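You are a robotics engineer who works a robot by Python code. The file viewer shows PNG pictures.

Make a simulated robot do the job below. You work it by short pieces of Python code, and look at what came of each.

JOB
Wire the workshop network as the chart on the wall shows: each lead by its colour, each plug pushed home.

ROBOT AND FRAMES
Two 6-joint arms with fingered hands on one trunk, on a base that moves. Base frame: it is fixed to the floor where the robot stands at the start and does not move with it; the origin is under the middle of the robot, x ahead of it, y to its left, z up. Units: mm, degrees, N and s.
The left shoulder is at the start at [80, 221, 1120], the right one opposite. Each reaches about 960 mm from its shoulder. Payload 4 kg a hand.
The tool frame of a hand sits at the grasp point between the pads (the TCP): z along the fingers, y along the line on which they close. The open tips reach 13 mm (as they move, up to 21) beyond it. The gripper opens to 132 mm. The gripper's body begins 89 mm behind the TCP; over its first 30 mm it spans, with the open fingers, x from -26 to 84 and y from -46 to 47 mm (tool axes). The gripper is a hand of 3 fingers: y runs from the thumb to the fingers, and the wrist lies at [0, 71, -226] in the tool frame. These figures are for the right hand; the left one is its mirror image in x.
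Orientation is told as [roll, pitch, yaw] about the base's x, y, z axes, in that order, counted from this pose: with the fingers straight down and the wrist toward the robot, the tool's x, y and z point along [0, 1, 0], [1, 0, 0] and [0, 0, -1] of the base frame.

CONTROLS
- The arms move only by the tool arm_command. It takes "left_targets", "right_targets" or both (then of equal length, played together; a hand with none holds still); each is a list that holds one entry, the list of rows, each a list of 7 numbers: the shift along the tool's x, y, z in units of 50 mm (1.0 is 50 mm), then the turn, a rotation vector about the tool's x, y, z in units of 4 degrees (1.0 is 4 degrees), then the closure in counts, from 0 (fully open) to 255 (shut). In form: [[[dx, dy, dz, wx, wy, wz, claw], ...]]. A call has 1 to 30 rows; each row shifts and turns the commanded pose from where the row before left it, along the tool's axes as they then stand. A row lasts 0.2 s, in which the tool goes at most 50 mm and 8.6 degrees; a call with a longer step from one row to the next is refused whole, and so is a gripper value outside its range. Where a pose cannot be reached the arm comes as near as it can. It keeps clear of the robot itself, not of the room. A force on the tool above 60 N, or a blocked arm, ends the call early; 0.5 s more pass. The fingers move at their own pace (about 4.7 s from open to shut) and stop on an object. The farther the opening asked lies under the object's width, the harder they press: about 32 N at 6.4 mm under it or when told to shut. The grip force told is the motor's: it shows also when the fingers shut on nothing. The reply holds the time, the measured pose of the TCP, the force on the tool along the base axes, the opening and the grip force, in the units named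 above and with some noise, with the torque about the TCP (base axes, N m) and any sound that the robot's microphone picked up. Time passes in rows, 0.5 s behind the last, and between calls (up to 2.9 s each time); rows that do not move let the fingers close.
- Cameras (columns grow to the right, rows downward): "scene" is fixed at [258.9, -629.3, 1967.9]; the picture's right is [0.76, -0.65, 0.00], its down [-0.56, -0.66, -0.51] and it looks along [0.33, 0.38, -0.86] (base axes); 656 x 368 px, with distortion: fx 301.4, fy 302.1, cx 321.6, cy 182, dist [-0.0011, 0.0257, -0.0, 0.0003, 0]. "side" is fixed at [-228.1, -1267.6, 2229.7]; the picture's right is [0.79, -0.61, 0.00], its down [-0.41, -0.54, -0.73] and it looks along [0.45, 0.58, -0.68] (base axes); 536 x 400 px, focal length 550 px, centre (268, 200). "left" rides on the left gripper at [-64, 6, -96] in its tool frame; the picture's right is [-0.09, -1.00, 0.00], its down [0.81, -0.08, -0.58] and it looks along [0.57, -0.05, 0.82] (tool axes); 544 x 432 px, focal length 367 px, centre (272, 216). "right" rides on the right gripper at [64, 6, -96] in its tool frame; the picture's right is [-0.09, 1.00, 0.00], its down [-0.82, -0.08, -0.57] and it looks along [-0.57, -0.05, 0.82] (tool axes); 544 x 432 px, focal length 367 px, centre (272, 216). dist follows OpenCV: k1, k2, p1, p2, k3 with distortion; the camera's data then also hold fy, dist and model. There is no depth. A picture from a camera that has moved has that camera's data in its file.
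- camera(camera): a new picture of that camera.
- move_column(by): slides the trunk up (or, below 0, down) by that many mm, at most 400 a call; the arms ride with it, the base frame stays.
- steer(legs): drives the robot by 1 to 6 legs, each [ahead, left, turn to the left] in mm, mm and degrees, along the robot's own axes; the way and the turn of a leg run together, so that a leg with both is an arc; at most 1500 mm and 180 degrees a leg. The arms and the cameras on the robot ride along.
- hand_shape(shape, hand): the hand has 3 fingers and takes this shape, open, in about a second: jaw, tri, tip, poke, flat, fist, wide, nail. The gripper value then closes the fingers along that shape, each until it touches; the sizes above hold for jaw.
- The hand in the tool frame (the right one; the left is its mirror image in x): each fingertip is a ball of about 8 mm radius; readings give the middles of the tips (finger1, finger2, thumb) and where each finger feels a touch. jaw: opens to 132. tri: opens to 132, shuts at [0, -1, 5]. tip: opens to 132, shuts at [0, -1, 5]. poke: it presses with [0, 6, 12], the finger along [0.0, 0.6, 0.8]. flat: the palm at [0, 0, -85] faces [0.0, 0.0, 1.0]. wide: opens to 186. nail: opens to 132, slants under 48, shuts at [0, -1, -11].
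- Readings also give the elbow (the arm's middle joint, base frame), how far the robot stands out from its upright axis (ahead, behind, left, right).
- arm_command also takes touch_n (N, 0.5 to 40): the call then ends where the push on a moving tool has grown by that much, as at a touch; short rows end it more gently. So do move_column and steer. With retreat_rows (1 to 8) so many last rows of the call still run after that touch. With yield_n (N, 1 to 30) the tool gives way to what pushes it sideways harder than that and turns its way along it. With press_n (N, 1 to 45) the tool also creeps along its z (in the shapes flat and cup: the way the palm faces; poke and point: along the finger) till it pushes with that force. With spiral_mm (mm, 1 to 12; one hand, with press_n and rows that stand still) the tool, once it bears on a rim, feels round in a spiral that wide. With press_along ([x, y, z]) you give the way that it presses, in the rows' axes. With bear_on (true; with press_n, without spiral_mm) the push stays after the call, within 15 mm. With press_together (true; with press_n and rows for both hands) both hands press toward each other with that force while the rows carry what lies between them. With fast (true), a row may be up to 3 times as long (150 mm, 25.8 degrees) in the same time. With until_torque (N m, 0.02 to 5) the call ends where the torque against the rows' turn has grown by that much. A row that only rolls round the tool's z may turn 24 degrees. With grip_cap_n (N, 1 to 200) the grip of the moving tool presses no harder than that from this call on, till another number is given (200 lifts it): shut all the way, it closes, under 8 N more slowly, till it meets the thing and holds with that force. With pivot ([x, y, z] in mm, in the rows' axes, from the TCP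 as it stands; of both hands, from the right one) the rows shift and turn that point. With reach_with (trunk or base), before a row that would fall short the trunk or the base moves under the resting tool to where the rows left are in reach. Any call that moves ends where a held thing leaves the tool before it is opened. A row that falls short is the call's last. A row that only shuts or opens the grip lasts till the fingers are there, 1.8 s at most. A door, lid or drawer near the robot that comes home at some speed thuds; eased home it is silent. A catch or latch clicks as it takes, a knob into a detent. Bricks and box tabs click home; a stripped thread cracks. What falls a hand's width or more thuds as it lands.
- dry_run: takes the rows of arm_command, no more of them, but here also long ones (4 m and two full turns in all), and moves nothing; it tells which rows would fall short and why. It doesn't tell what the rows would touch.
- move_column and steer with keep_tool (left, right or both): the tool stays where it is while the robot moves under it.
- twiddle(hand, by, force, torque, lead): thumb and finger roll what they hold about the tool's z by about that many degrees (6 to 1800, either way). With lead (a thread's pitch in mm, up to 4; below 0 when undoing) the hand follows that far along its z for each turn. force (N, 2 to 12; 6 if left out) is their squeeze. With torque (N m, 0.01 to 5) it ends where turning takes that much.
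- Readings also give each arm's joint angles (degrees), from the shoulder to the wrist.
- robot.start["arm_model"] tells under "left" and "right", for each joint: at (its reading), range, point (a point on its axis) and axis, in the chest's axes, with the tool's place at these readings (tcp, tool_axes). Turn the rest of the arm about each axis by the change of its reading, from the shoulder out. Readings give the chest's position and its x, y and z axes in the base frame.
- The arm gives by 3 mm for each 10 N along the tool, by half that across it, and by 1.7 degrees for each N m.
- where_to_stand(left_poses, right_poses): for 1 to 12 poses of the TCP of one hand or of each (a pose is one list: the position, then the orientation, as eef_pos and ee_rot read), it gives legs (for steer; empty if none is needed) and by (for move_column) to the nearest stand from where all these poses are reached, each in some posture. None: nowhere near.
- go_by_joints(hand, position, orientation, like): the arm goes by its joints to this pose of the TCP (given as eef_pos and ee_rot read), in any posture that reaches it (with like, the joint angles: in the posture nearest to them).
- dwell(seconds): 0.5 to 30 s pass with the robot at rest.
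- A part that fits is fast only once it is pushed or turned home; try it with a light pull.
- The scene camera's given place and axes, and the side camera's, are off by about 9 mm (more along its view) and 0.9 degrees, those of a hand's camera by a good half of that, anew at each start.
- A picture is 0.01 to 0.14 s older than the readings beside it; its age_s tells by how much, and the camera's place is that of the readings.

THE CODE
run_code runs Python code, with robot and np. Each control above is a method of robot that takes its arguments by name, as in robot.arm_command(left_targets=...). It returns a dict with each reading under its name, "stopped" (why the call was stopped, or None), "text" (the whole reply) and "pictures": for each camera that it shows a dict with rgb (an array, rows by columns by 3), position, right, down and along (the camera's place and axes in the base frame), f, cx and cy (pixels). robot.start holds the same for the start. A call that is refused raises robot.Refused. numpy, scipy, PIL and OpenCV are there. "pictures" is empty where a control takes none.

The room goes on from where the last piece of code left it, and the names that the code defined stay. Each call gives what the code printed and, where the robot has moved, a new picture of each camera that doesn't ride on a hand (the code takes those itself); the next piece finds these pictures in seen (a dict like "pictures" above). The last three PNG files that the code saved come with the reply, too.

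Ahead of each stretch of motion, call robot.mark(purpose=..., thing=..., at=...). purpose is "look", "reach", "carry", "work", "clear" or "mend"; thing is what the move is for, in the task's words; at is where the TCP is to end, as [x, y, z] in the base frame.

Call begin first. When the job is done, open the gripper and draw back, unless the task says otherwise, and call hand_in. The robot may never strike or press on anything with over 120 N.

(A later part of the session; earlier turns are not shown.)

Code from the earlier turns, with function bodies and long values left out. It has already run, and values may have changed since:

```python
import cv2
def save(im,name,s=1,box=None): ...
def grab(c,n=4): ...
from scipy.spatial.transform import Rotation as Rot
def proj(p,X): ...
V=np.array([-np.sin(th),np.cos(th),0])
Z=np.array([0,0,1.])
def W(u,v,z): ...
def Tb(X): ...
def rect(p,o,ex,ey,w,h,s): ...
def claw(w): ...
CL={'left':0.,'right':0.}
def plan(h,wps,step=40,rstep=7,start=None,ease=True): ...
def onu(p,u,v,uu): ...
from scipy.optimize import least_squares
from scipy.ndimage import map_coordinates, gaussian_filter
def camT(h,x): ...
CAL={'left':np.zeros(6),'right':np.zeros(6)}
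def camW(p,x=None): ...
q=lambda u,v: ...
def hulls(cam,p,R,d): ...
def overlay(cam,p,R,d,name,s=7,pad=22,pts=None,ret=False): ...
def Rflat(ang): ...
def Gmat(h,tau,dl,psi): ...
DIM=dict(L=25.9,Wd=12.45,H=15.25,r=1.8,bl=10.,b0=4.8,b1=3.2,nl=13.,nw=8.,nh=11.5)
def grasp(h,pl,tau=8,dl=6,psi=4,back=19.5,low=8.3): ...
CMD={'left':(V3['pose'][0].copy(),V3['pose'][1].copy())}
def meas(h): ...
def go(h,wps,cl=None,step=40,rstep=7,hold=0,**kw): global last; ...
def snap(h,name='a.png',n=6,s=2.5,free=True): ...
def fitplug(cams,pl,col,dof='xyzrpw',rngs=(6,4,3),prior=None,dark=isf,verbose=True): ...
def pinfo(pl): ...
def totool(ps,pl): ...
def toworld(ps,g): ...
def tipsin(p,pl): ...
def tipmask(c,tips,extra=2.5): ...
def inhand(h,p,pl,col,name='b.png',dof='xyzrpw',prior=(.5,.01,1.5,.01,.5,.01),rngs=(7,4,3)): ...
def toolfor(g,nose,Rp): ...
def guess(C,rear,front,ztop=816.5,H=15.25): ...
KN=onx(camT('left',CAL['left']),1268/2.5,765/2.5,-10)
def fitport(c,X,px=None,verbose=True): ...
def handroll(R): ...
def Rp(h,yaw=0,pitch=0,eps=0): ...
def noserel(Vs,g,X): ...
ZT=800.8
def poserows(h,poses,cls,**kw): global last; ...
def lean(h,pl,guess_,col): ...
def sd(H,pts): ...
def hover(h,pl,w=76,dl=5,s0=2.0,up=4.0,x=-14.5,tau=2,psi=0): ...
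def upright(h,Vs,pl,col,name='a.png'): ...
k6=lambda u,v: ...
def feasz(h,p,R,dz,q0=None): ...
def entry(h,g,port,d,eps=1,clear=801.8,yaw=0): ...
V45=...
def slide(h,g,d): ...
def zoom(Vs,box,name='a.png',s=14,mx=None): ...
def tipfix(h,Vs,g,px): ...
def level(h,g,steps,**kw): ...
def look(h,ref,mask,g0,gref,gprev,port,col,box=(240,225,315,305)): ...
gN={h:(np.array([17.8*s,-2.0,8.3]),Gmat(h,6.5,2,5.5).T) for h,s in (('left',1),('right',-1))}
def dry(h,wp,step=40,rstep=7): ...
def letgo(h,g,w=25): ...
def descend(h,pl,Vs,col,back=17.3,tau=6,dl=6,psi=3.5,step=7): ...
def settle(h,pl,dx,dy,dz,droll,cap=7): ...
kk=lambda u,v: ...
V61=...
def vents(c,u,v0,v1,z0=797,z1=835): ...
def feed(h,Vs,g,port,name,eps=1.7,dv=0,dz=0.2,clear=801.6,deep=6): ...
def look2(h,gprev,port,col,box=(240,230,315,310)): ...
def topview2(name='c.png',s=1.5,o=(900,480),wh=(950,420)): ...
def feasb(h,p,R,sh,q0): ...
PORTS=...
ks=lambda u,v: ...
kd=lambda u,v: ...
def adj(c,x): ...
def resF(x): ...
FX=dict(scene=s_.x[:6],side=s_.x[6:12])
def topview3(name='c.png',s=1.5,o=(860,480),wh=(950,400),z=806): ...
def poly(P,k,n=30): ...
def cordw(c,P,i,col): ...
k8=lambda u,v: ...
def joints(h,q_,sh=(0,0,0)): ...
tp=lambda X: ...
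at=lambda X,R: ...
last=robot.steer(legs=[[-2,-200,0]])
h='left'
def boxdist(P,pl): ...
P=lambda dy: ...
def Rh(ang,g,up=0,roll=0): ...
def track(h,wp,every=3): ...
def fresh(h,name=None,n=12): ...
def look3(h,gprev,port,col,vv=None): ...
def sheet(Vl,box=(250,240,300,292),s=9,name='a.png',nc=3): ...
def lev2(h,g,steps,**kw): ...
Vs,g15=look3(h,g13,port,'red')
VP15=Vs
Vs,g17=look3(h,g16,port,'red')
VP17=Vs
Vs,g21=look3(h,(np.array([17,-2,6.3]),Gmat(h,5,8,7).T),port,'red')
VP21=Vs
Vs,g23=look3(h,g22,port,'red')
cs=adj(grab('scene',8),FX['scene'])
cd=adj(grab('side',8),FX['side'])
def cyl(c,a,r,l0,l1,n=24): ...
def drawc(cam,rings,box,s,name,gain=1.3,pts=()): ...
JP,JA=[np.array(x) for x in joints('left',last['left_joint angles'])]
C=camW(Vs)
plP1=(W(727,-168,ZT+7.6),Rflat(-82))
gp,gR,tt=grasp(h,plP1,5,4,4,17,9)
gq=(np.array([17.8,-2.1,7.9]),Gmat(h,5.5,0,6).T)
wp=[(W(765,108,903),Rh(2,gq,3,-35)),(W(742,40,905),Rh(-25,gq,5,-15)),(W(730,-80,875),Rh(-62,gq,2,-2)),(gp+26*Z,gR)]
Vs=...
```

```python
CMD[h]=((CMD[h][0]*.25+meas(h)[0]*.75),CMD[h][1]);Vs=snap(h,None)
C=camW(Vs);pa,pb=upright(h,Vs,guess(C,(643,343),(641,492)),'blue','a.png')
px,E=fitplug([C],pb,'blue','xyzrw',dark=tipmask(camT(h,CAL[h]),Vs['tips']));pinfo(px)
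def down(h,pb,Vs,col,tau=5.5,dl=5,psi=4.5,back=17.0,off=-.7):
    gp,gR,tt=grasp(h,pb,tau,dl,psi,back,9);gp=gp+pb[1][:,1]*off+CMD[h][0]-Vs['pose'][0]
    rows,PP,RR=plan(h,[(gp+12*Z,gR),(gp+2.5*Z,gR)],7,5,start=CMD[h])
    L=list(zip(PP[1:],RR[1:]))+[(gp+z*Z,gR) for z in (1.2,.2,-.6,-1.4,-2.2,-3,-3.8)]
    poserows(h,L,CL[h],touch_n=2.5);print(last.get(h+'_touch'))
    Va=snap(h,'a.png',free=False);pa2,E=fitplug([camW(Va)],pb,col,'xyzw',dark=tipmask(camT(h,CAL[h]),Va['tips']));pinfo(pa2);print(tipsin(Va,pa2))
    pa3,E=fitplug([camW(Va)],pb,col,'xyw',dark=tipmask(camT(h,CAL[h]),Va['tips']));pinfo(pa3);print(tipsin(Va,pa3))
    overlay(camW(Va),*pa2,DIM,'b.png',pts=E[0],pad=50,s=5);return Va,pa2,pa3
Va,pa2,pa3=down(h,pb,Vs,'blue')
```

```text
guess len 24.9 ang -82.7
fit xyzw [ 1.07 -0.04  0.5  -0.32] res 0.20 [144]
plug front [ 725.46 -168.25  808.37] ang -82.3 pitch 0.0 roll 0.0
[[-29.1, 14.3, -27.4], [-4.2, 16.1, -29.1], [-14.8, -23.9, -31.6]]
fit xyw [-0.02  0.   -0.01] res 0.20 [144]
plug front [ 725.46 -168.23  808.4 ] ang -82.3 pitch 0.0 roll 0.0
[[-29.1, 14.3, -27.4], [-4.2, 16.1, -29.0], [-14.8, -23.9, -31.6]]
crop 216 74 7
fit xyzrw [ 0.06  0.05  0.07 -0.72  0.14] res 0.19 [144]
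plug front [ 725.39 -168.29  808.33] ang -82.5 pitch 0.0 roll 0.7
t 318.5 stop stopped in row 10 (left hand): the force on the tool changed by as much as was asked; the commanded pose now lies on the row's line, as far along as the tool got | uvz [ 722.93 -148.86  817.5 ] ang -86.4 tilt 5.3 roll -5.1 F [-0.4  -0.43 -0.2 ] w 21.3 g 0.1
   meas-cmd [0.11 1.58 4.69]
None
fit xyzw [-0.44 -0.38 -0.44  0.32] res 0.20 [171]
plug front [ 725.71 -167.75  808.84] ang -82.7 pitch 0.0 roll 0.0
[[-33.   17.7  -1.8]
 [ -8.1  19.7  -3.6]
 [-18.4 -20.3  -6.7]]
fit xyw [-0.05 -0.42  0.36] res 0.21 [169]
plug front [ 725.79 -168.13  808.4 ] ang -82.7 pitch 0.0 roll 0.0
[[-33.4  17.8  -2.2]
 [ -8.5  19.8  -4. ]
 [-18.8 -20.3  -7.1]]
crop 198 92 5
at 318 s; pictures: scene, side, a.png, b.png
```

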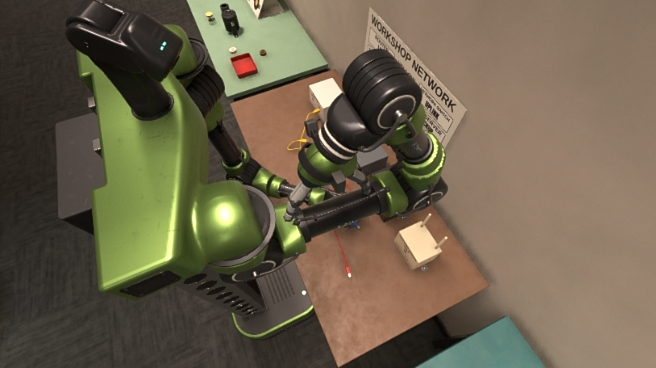

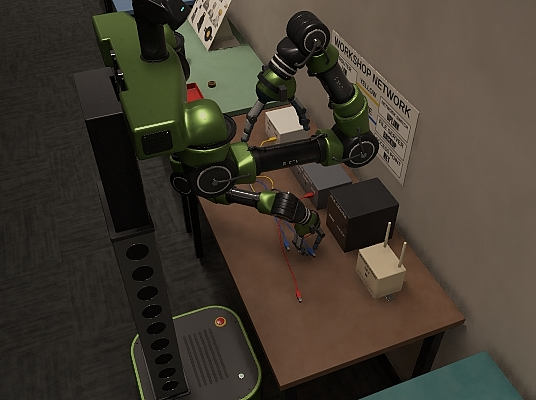

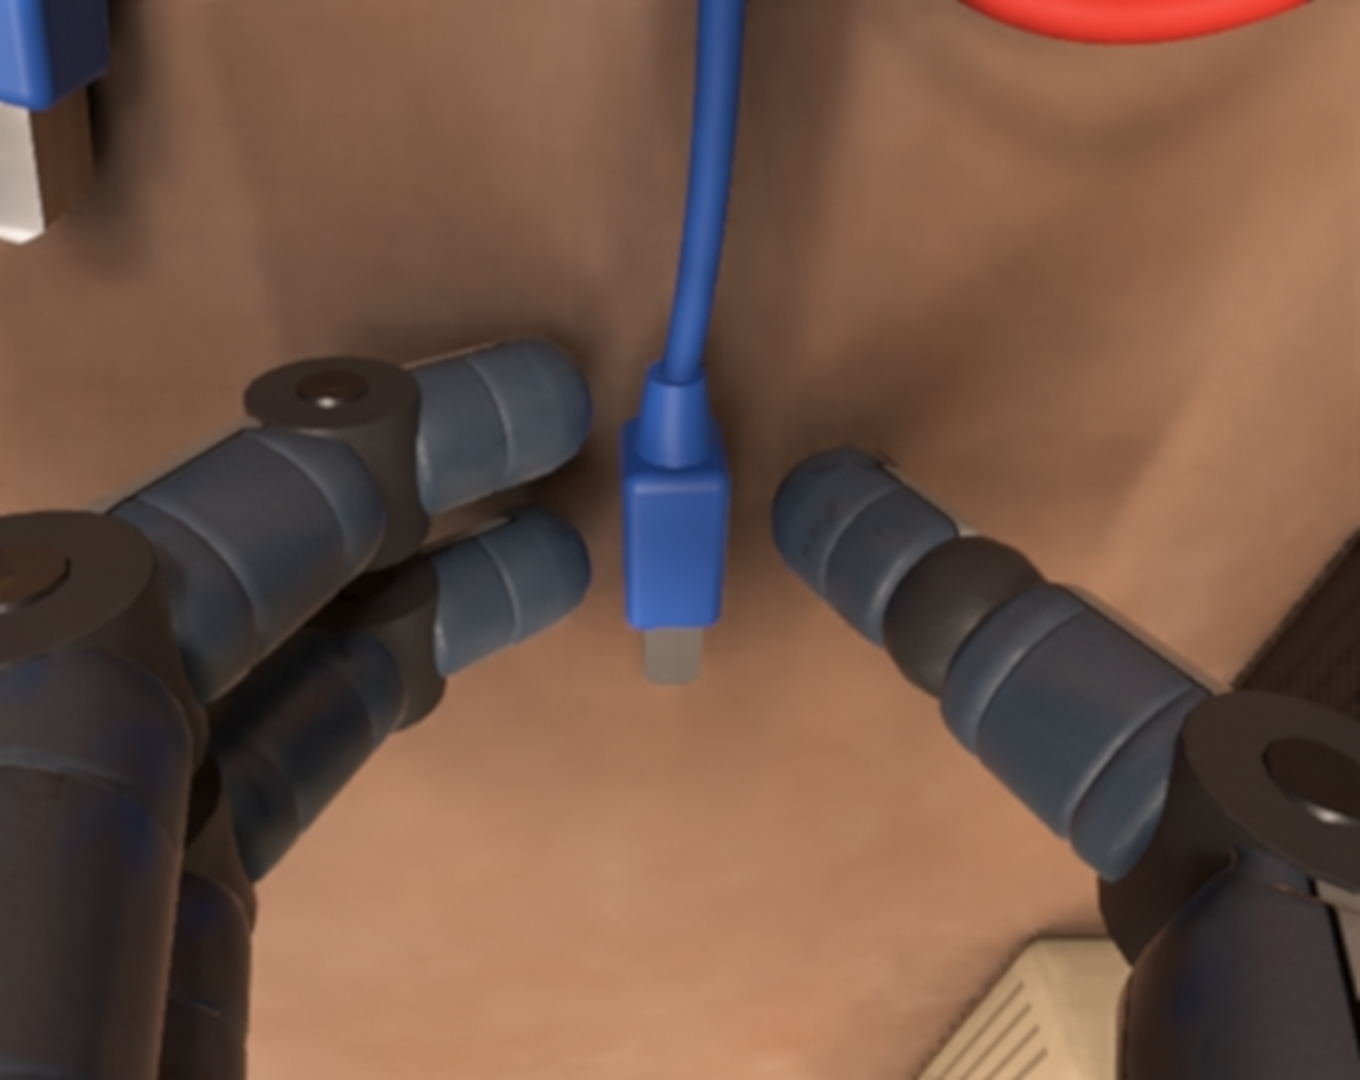

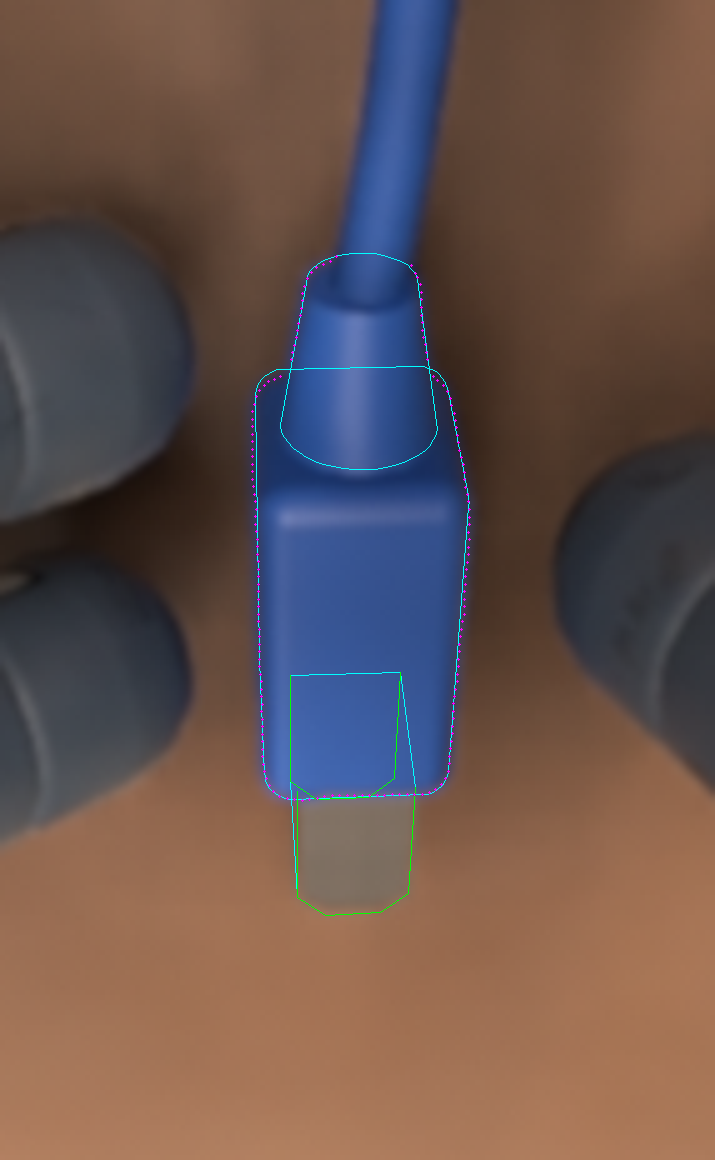

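```python
Vs=settle(h,pa2,1.2,-1.0,1.4,-1.0,cap=5)
gB=inhand(h,Vs,totool(Vs['pose'],pa2),'blue');gB=inhand(h,Vs,gB,'blue',rngs=(3,2));pinfo(toworld(Vs['pose'],gB))
```

```text
t 320.2 stop None | uvz [ 724.1  -149.67  816.5 ] ang -86.4 tilt 5.4 roll -4.4 F [-1.29 -0.58  3.2 ] w 8.6 g 4.8
   meas-cmd [0.01 0.18 0.59]
[[-12.1, 13.3, 5.0], [11.7, 13.7, 5.1], [0.5, -12.2, 4.3]] [[-11.9, 9.2, 8.4], [10.8, 7.6, 5.0], [-0.5, -5.5, 4.3]]
fit xyzrpw [-0.7   0.2  -1.3  -1.56 -0.26  1.65] res 0.41 [94]
in hand: front [17.53  1.06  8.42] psi,tau,delta [2.21 5.62 6.  ] 
tips in plug frame [[-30.2, 11.4, 0.8], [-6.5, 12.7, -1.4], [-17.0, -13.4, -3.8]]
crop 223 119 7
fit xyzrpw [-0.37  0.06 -0.47  0.4  -1.02 -0.12] res 0.40 [92]
in hand: front [17.18  1.08  8.15] psi,tau,delta [2.29 6.66 5.64] 
tips in plug frame [[-29.8, 11.3, 1.5], [-6.2, 12.6, -1.1], [-16.6, -13.5, -3.2]]
crop 223 119 7
plug front [ 724.99 -166.76  810.33] ang -84.2 pitch -1.3 roll 1.2
at 320 s; pictures: scene, side, b.png
```

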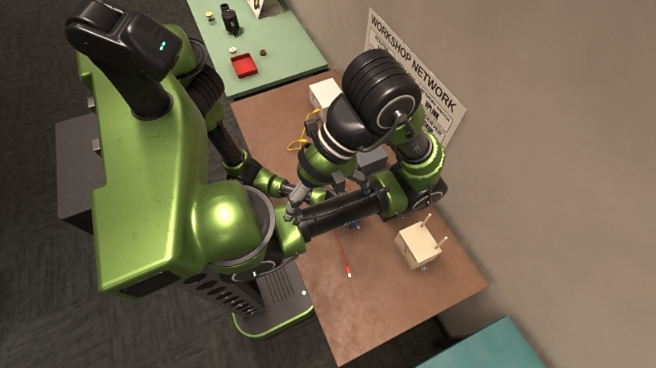

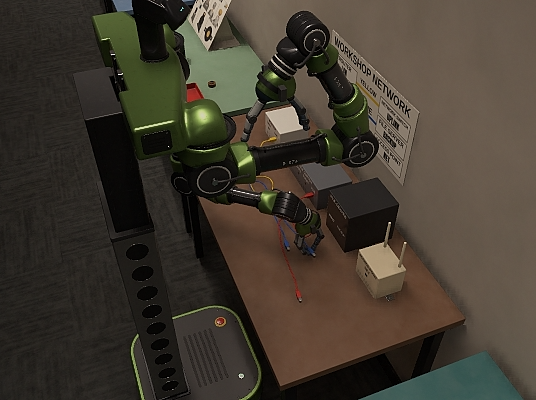

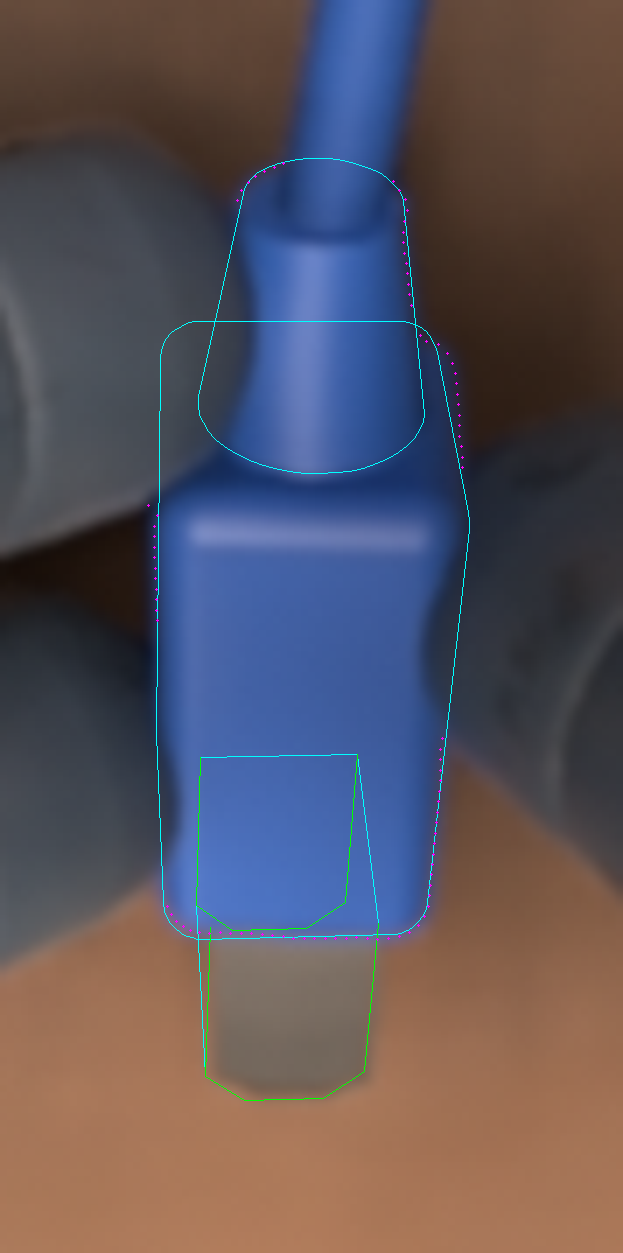

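```python
PORTS['DATA']=np.array([830.6,201.5,849.65])
pit,pE,RE=entry(h,gq,PORTS['DATA']+[0,0,2],-10,eps=1,clear=803.8)
robot.mark(purpose='carry',thing='blue plug to switch DATA',at=[float(x) for x in pE])
p0,Ra=CMD[h]
wp=[(p0+W(0,3,25),Ra),(W(728,-118,895),Rh(-70,gq,8)),(W(742,-20,955),Rh(-42,gq,20)),(W(765,100,958),Rh(-12,gq,22)),(W(775,195,930),Rh(0,gq,16,-4)),(W(775,235,897),Rh(3,gq,8,-15))]
if dry(h,wp):
    go(h,wp,step=30,rstep=7,grip_cap_n=8)
    Vs=snap(h,'a.png');g=inhand(h,Vs,(np.array([17.5,-1,8]),Gmat(h,6,1,5).T),'blue');g=inhand(h,Vs,g,'blue',rngs=(3,2));topview3()
```

```text
18 every row is in reach
t 324.9 stop None | uvz [774.37 235.48 897.5 ] ang -1.5 tilt 15.0 roll 13.8 F [ 0.29  0.08 -0.2 ] w 7.2 g 7.8
   meas-cmd [-0.05  0.61 -0.14] [-0.03 -0.23  0.01]
fit xyzrpw [-0.1   0.67  0.65  2.02 -2.1   1.29] res 0.08 [73]
in hand: front [17.35 -0.02  9.11] psi,tau,delta [ 3.48  8.24 -0.88] 
tips in plug frame [[-30.3, 9.9, -0.3], [-7.0, 13.3, -3.4], [-18.1, -12.2, -2.6]]
crop 223 120 7
fit xyzrpw [-0.13  0.02  0.   -0.16  1.01 -0.14] res 0.06 [67]
in hand: front [17.25 -0.02  8.86] psi,tau,delta [ 3.63  7.23 -0.78] 
tips in plug frame [[-30.2, 9.9, -0.6], [-6.9, 13.3, -3.2], [-17.9, -12.2, -2.7]]
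crop 223 119 7
at 325 s; pictures: scene, side, a.png, b.png, c.png
```

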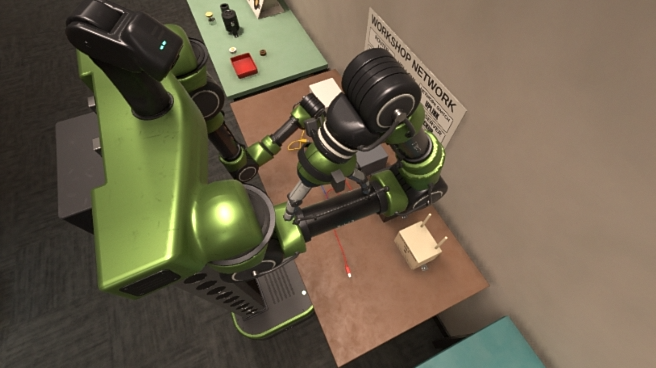

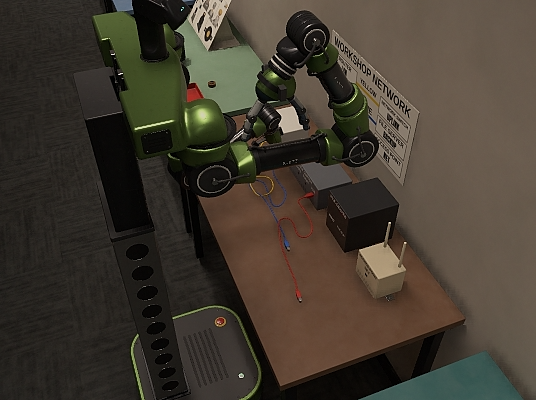

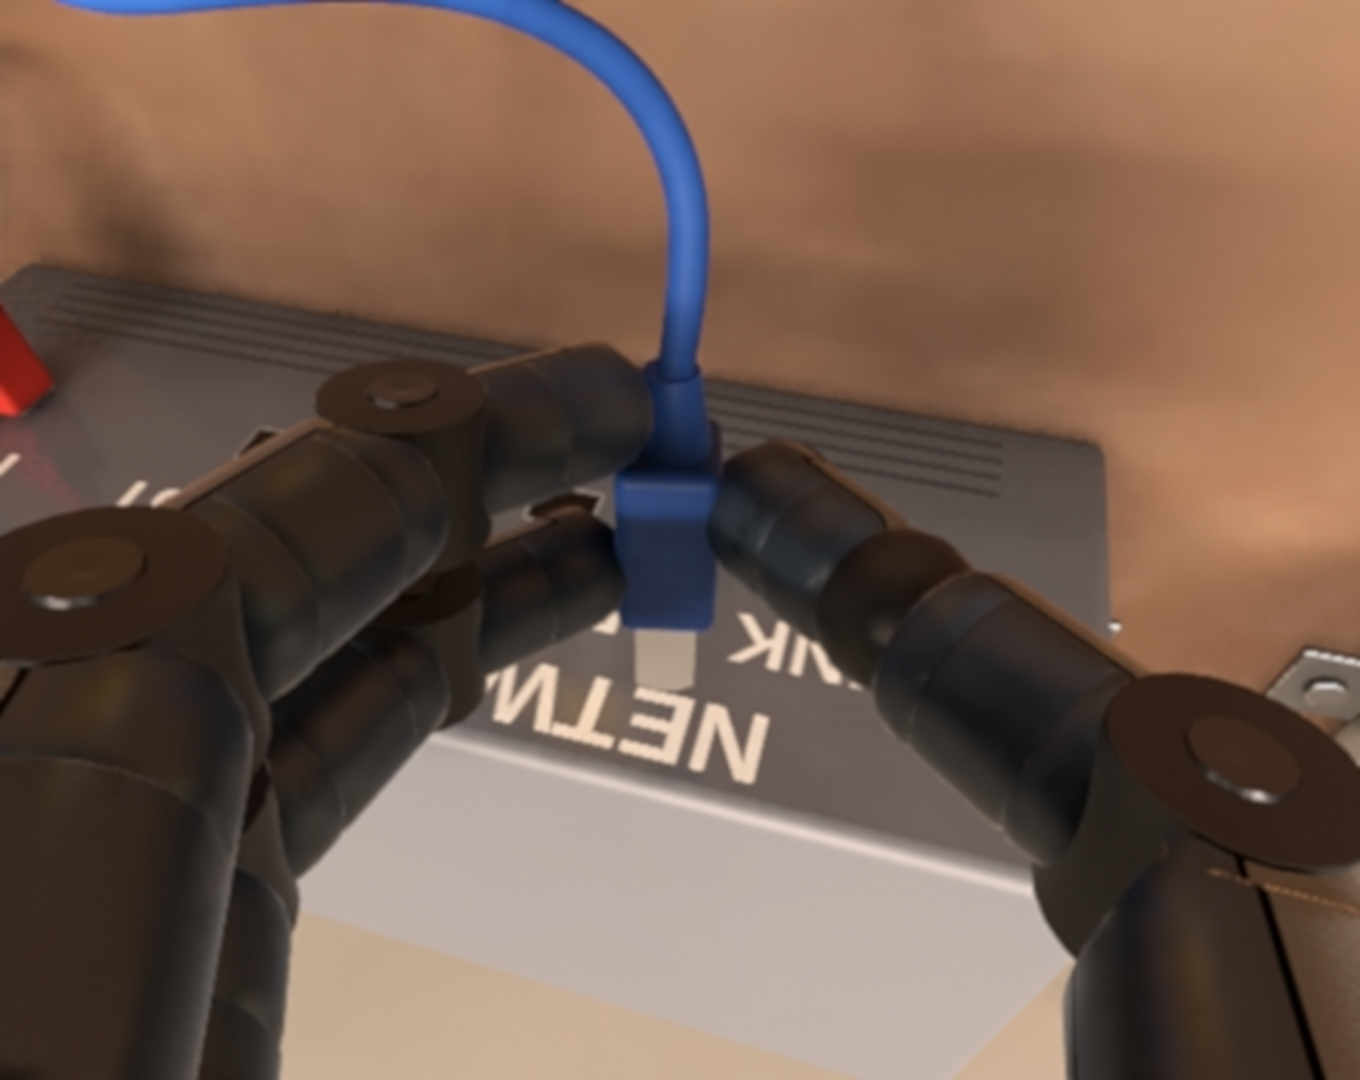

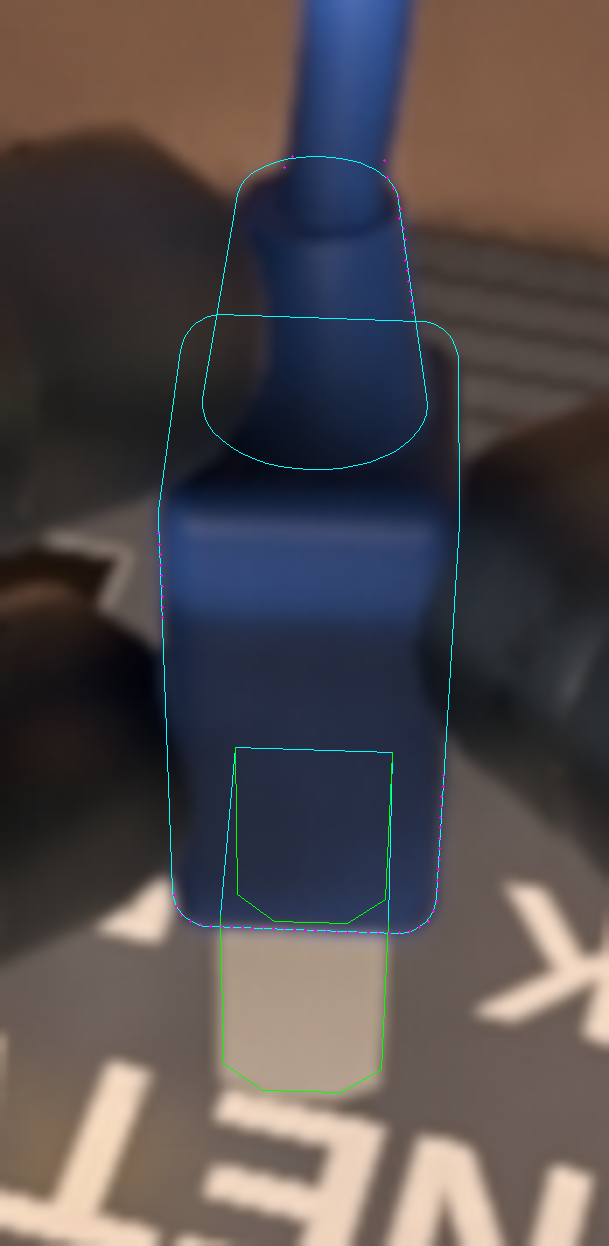

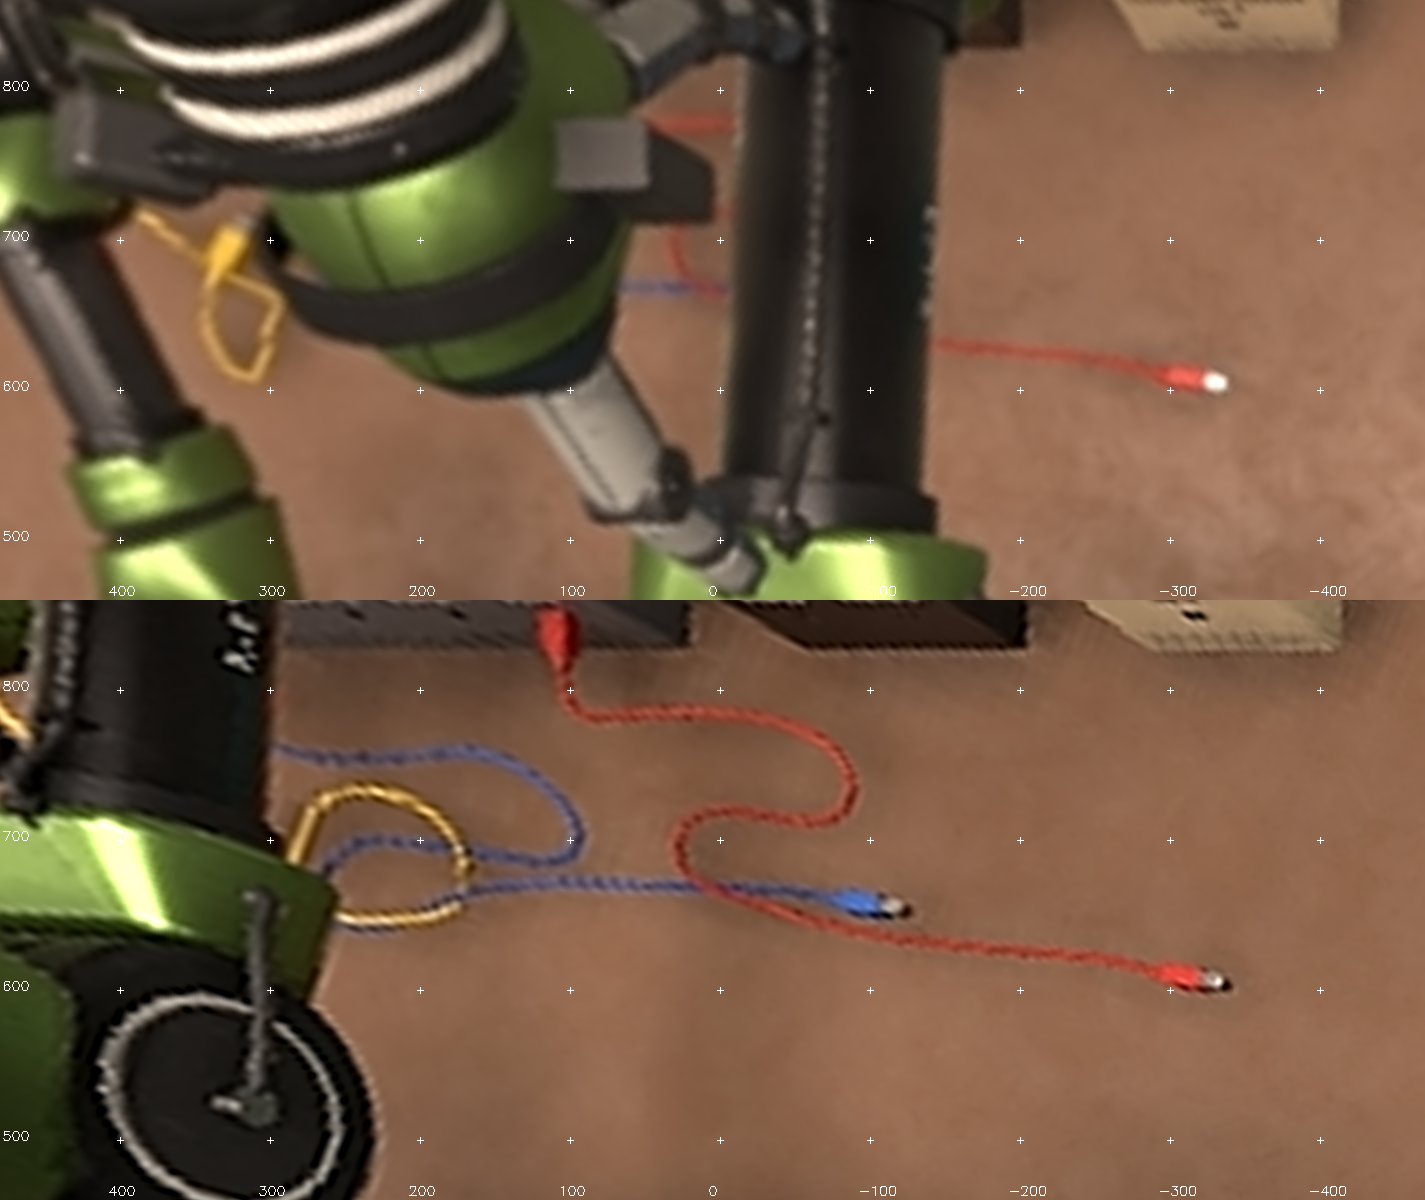

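```python
def entry(h,g,port,d,eps=1,clear=801.8,yaw=0):
    for pit in np.arange(0,18,.25):
        p,R=toolfor(g,port+[d,0,0],Rp(h,yaw,pit,eps))
        if (p+R@KN)[2]-9.4>=clear:break
    return pit,p,R
gB=g
pit,pE,RE=entry(h,gB,PORTS['DATA']+[0,0,2],-9,eps=1.2,clear=803.0);print(pit,Tb(pE),handroll(RE))
wp=[(W(778,212,878),Rh(1,gB,-3,-55)),(pE,RE)]
if dry(h,wp):
    go(h,wp,step=30,rstep=7)
    port=PORTS['DATA'].copy();Vs,g=look3(h,gB,port,'blue');print(last.get(h+'_touch'))
```

```text
12.5 [791.01 208.15 857.29] 88.4880011052515
12 every row is in reach
t 327.9 stop None | uvz [793.37 207.87 856.8 ] ang 7.1 tilt -8.6 roll 81.2 F [ 0.96 -1.18  0.4 ] w 6.1 g 8.2
   meas-cmd [ 2.11  0.49 -1.  ] [ 0.15  0.01 -0.13]
pose-cmd [ 1.86  1.26 -1.52] spread [0. 0. 0.]
fit xyzrpw [ 0.22 -0.45  0.17 -0.14  0.11  0.34] res 0.08 [59]
in hand: front [17.43 -0.41  9.02] psi,tau,delta [ 3.31  7.11 -0.65] 
tips in plug frame [[-30.5, 9.5, -0.6], [-6.7, 13.4, -3.5], [-16.1, -12.0, -2.2]]
crop 225 119 7
plug front [810.98 202.6  852.49] ang 0.0 pitch -12.2 roll 88.8
nose-port [-6.91  1.1   0.1 ]
[800.8 806.5 811.7 816.7 821.9] handroll 88.3 knuckle 801.7
[[-9.9, 6.2, 6.6], [11.3, 7.5, 5.3], [0.2, -6.6, 5.6]]
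at 328 s; pictures: scene, side, b.png, a.png, c.png
```

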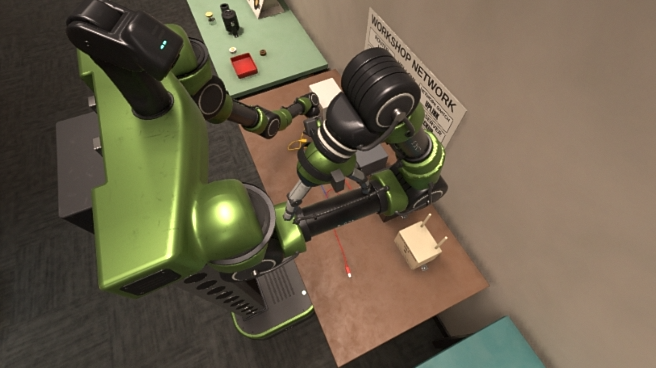

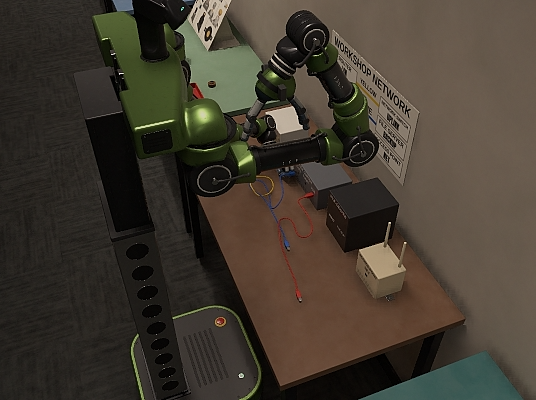

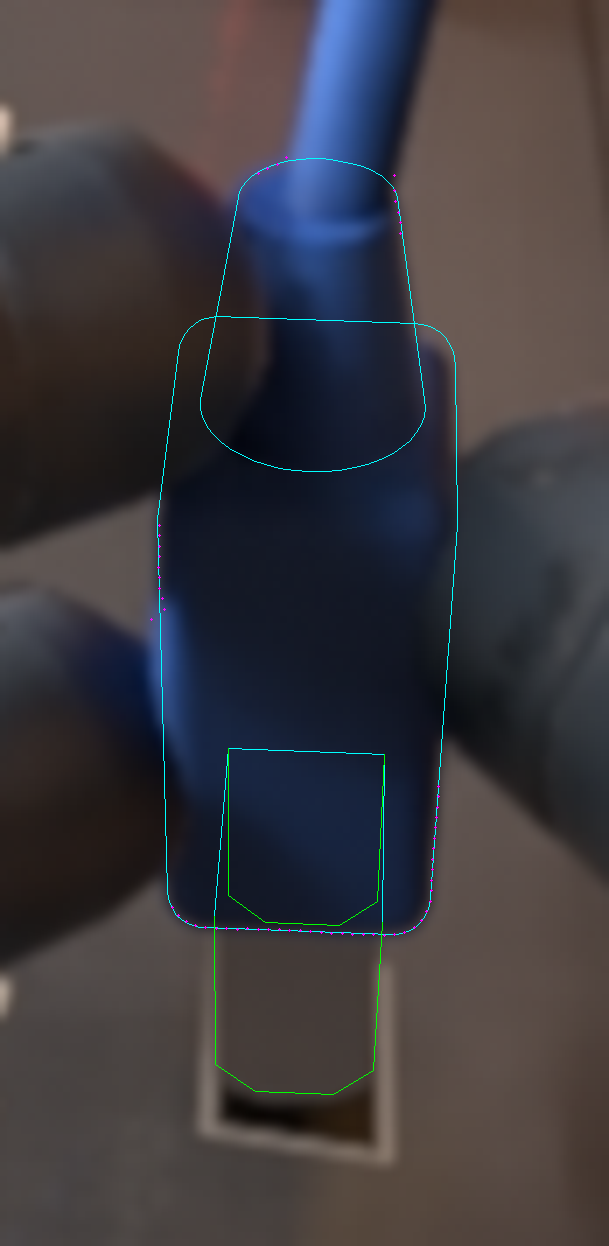

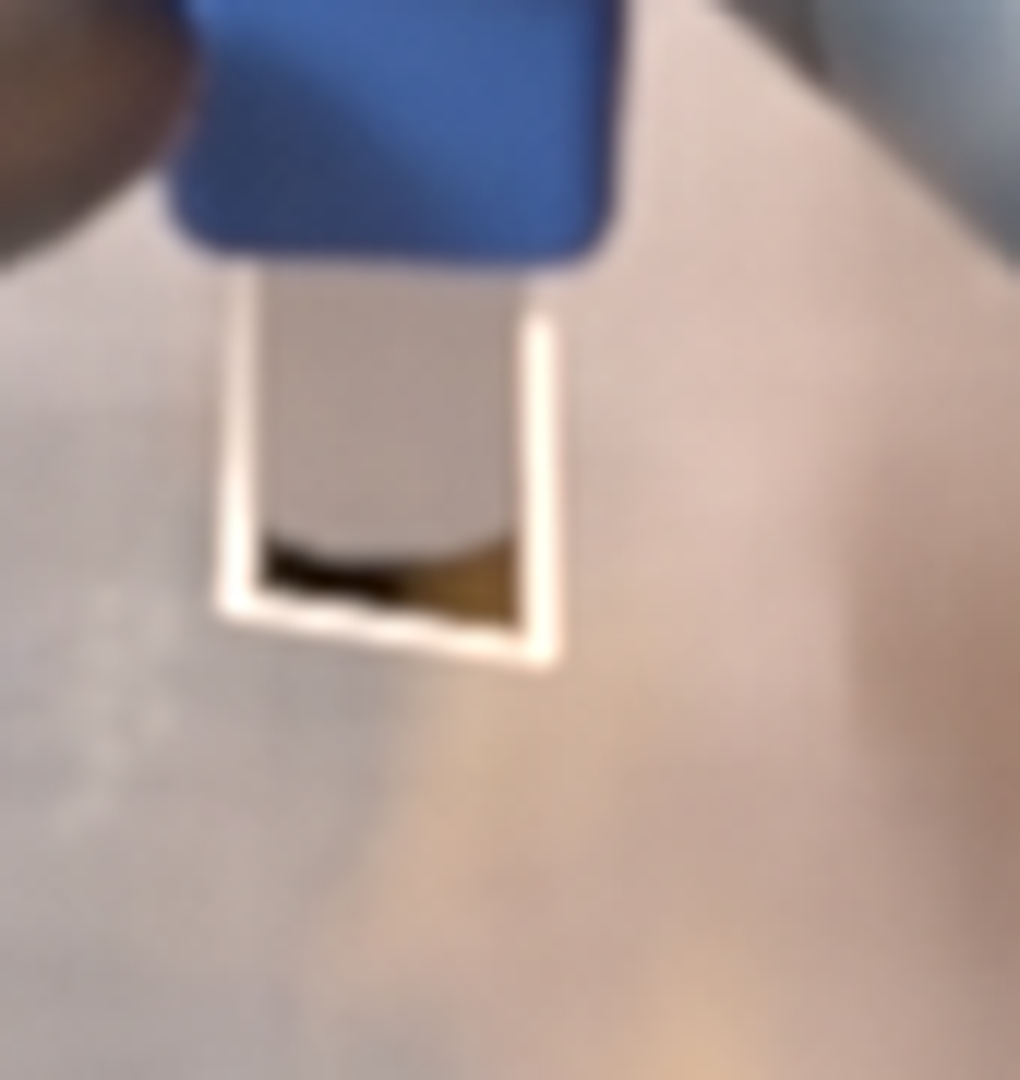

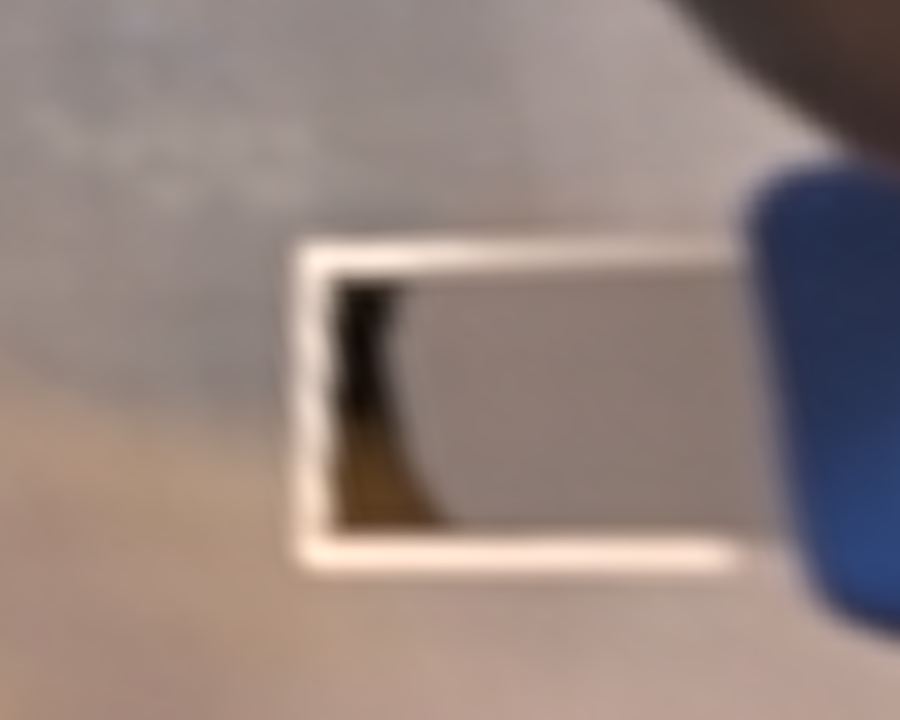

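```python
def gradfit(h,Vx,g,name=None,prior=(.5,.01,1.5,.01,.5,.01)):
    c=camT(h,CAL[h]);c['rgb']=Vx['rgb'];im=Vx['rgb'].astype(float);dm=tipmask(c,Vx['tips'])
    def un(f):
        R=g[1]@Rot.from_rotvec(np.radians(f[3:])).as_matrix();cc=np.array([-13.,0,0]);return g[0]+g[1]@(f[:3]+cc)-R@cc,R
    x=np.zeros(6);tp=proj(c,np.array(Vx['tips']));tr=[c['f']*9.3/((np.array(t)-c['position'])@c['along']) for t in Vx['tips']]
    for rg in (3,2):
        Hs=hulls(c,*un(x),DIM);E=[]
        for k_ in (0,1):
            P=Hs[k_].points[Hs[k_].vertices];P=np.vstack([P,P[:1]]);s=np.r_[0,np.cumsum(np.linalg.norm(np.diff(P,axis=0),axis=1))];t=np.arange(0,s[-1],1.5)
            X=np.stack([np.interp(t,s,P[:,0]),np.interp(t,s,P[:,1])],1);Tn=np.roll(X,-1,0)-np.roll(X,1,0);N=np.stack([Tn[:,1],-Tn[:,0]],1);N/=np.linalg.norm(N,axis=1)[:,None]
            for p_,n_ in zip(X,N):
                if sd(Hs[1-k_],p_[None])[0]<2 or min(np.linalg.norm(p_-a)-r for a,r in zip(tp,tr))<0 or (k_==1 and abs(n_[1])>.6): continue
                rr=np.arange(-rg-1,rg+1.01,.1);v=np.stack([map_coordinates(im[...,j],[p_[1]+rr*n_[1]-.5,p_[0]+rr*n_[0]-.5],order=1) for j in range(3)],1)
                gm=np.linalg.norm(v[20:]-v[:-20],axis=1);i=gm.argmax()
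                if 2<i<len(gm)-3 and gm[i]>18:
                    w=(gm-.8*gm[i]).clip(0);E.append(p_+n_*(rr[10:-10]@w/w.sum()))
        E=np.array(E)
        def res(f):
            H_=hulls(c,*un(f),DIM);return np.r_[np.minimum(sd(H_[0],E),sd(H_[1],E)),f*np.array(prior)]
        s_=least_squares(res,x,loss='soft_l1',f_scale=.3);x=s_.x
    gn=un(x);print('grad: front',gn[0],'psi,tau,delta',Rot.from_matrix(gn[1].T).as_euler('ZYX',degrees=True),'res %.2f'%np.median(abs(s_.fun)),len(E));pinfo(toworld(Vx['pose'],gn))
    if name: overlay(c,*gn,DIM,name,pts=E)
    return gn
gradfit(h,VP15,g15,'a.png');gradfit(h,VP17,g17);gradfit(h,VP21,g21);gradfit(h,V45,gN['left']);gradfit(h,V61,(np.array([17.95,-2.29,6.98]),Gmat(h,3.3,0,5.6).T));gg=gradfit(h,Vs,g,'b.png')
```

```text
grad: front [16.98 -2.12  8.13] psi,tau,delta [ 5.81  6.26 -1.82] res 0.10 83
plug front [816.53  66.72 850.91] ang 1.0 pitch -15.0 roll 90.2
crop 227 118 7
grad: front [15.83 -1.99  7.21] psi,tau,delta [6.18 6.09 0.99] res 0.17 81
plug front [820.87  65.34 852.13] ang 0.5 pitch -8.1 roll 89.5
grad: front [18.46 -2.18  7.86] psi,tau,delta [6.1  4.74 7.01] res 0.10 74
plug front [824.32  66.57 849.35] ang 1.5 pitch 0.2 roll 89.4
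grad: front [17.57 -2.05  7.99] psi,tau,delta [6.85 6.77 2.45] res 0.16 84
plug front [810.78 267.1  853.15] ang 0.5 pitch -7.2 roll 87.4
grad: front [17.82 -2.24  6.83] psi,tau,delta [5.61 3.3  0.18] res 0.12 86
plug front [807.55 436.64 853.12] ang 3.3 pitch -9.2 roll 87.4
grad: front [17.62 -0.32  9.25] psi,tau,delta [3.33 7.14 0.26] res 0.10 70
plug front [811.21 202.39 852.54] ang -0.1 pitch -12.1 roll 89.7
crop 225 120 7
at 328 s; pictures: a.png, b.png
```

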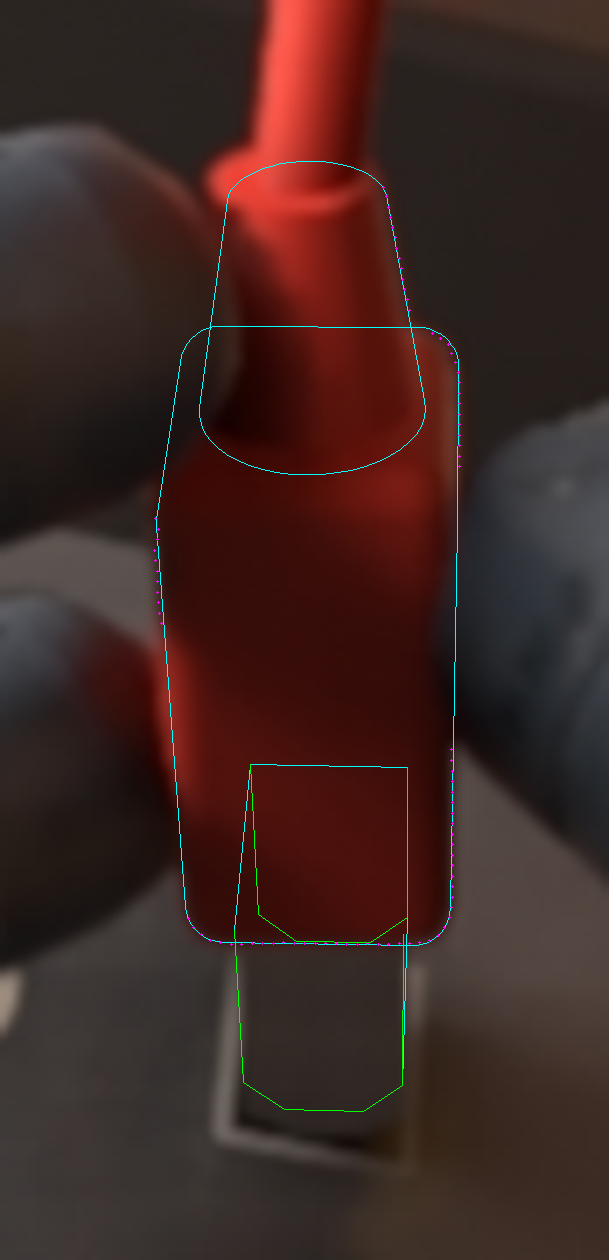

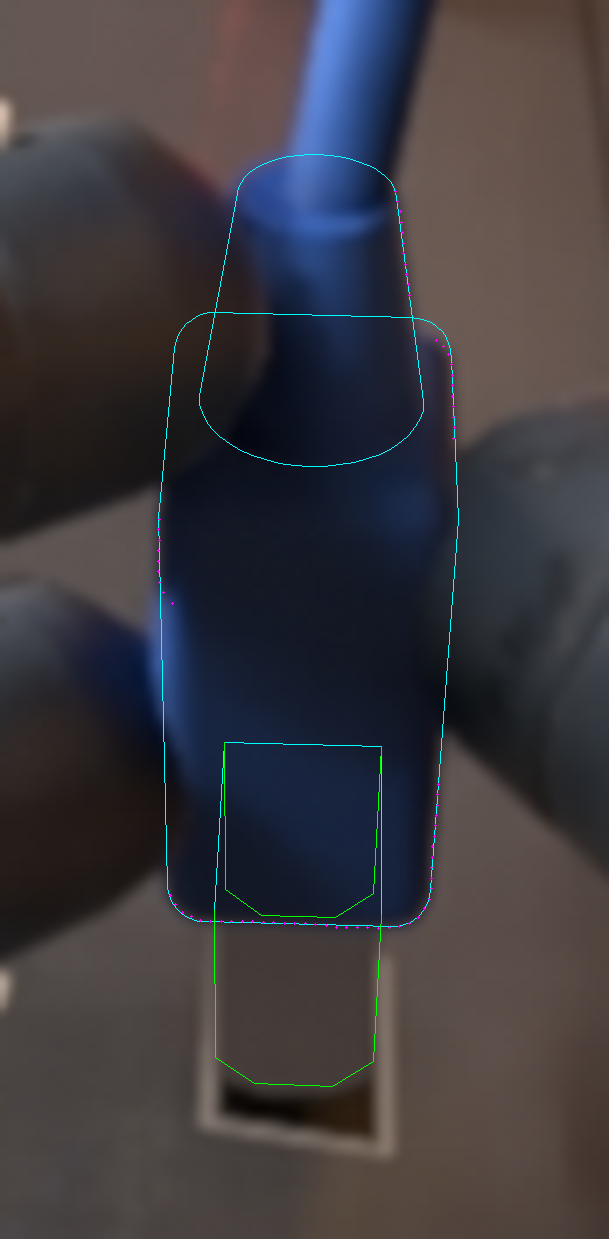

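```python
def look3(h,gprev,port,col=None,vv=None):
    Vs=fresh(h);gn=gradfit(h,Vs,gprev,'b.png');d=noserel(Vs,gn,port);zoom(Vs,(235,230,320,320),s=12)
    C=camW(Vs);print(vents(C,830.6,port[1]+15,port[1]+35),'handroll %.1f knuckle %.1f'%(handroll(Vs['pose'][1]),(Vs['pose'][0]+Vs['pose'][1]@KN)[2]-9.4),((np.array(Vs['tips'])-gn[0])@gn[1]).round(1).tolist())
    r=rect(C,W(830.6,port[1]+15,849.65+12),-V,-Z,30,24,30);save((r/np.percentile(r,99.8)).clip(0,1)*255,'c.png');return Vs,gn
g=gg;port=np.array([830.6,199.5,848.2])
robot.mark(purpose='work',thing='blue plug into switch DATA',at=[float(x) for x in CMD[h][0]+W(19,-3,-6)])
lev2(h,g,[(1.8,-1.6,-1.0,.7,.7),(3.4,-2.7,-1.7,1.2,1.1),(4.2,-2.8,-1.8,1.2,1.1)],grip_cap_n=5)
Vs,g=look3(h,g,port)
```

```text
t 329.5 stop None | uvz [797.01 205.38 854.6 ] ang 7.3 tilt -7.3 roll 82.3 F [-0.64 -0.29  0.1 ] w 6.9 g 5.2
   meas-cmd [ 1.85  0.61 -0.37]
[[-12.7, 11.7, 5.1], [12.0, 13.4, 5.0], [1.1, -11.4, 4.6]] [[-9.6, 5.8, 7.7], [11.4, 6.4, 5.2], [-0.2, -5.8, 4.5]] [ 0.02 -0.02  0.  ]
[]
pose-cmd [ 1.82  1.21 -0.33] spread [0. 0. 0.]
grad: front [18.17 -0.57  9.34] psi,tau,delta [3.57 6.94 1.53] res 0.12 75
plug front [815.88 199.62 851.39] ang 0.3 pitch -11.0 roll 90.1
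crop 226 121 7
plug front [815.88 199.62 851.39] ang 0.3 pitch -11.0 roll 90.1
nose-port [-1.96  0.19  0.71]
[800.6 807.8 812.8 817.5 822.9] handroll 87.6 knuckle 801.0 [[-31.8, 10.4, -0.2], [-7.5, 13.6, -3.2], [-16.9, -11.8, -2.9]]
at 329 s; pictures: scene, side, b.png, a.png, c.png
```

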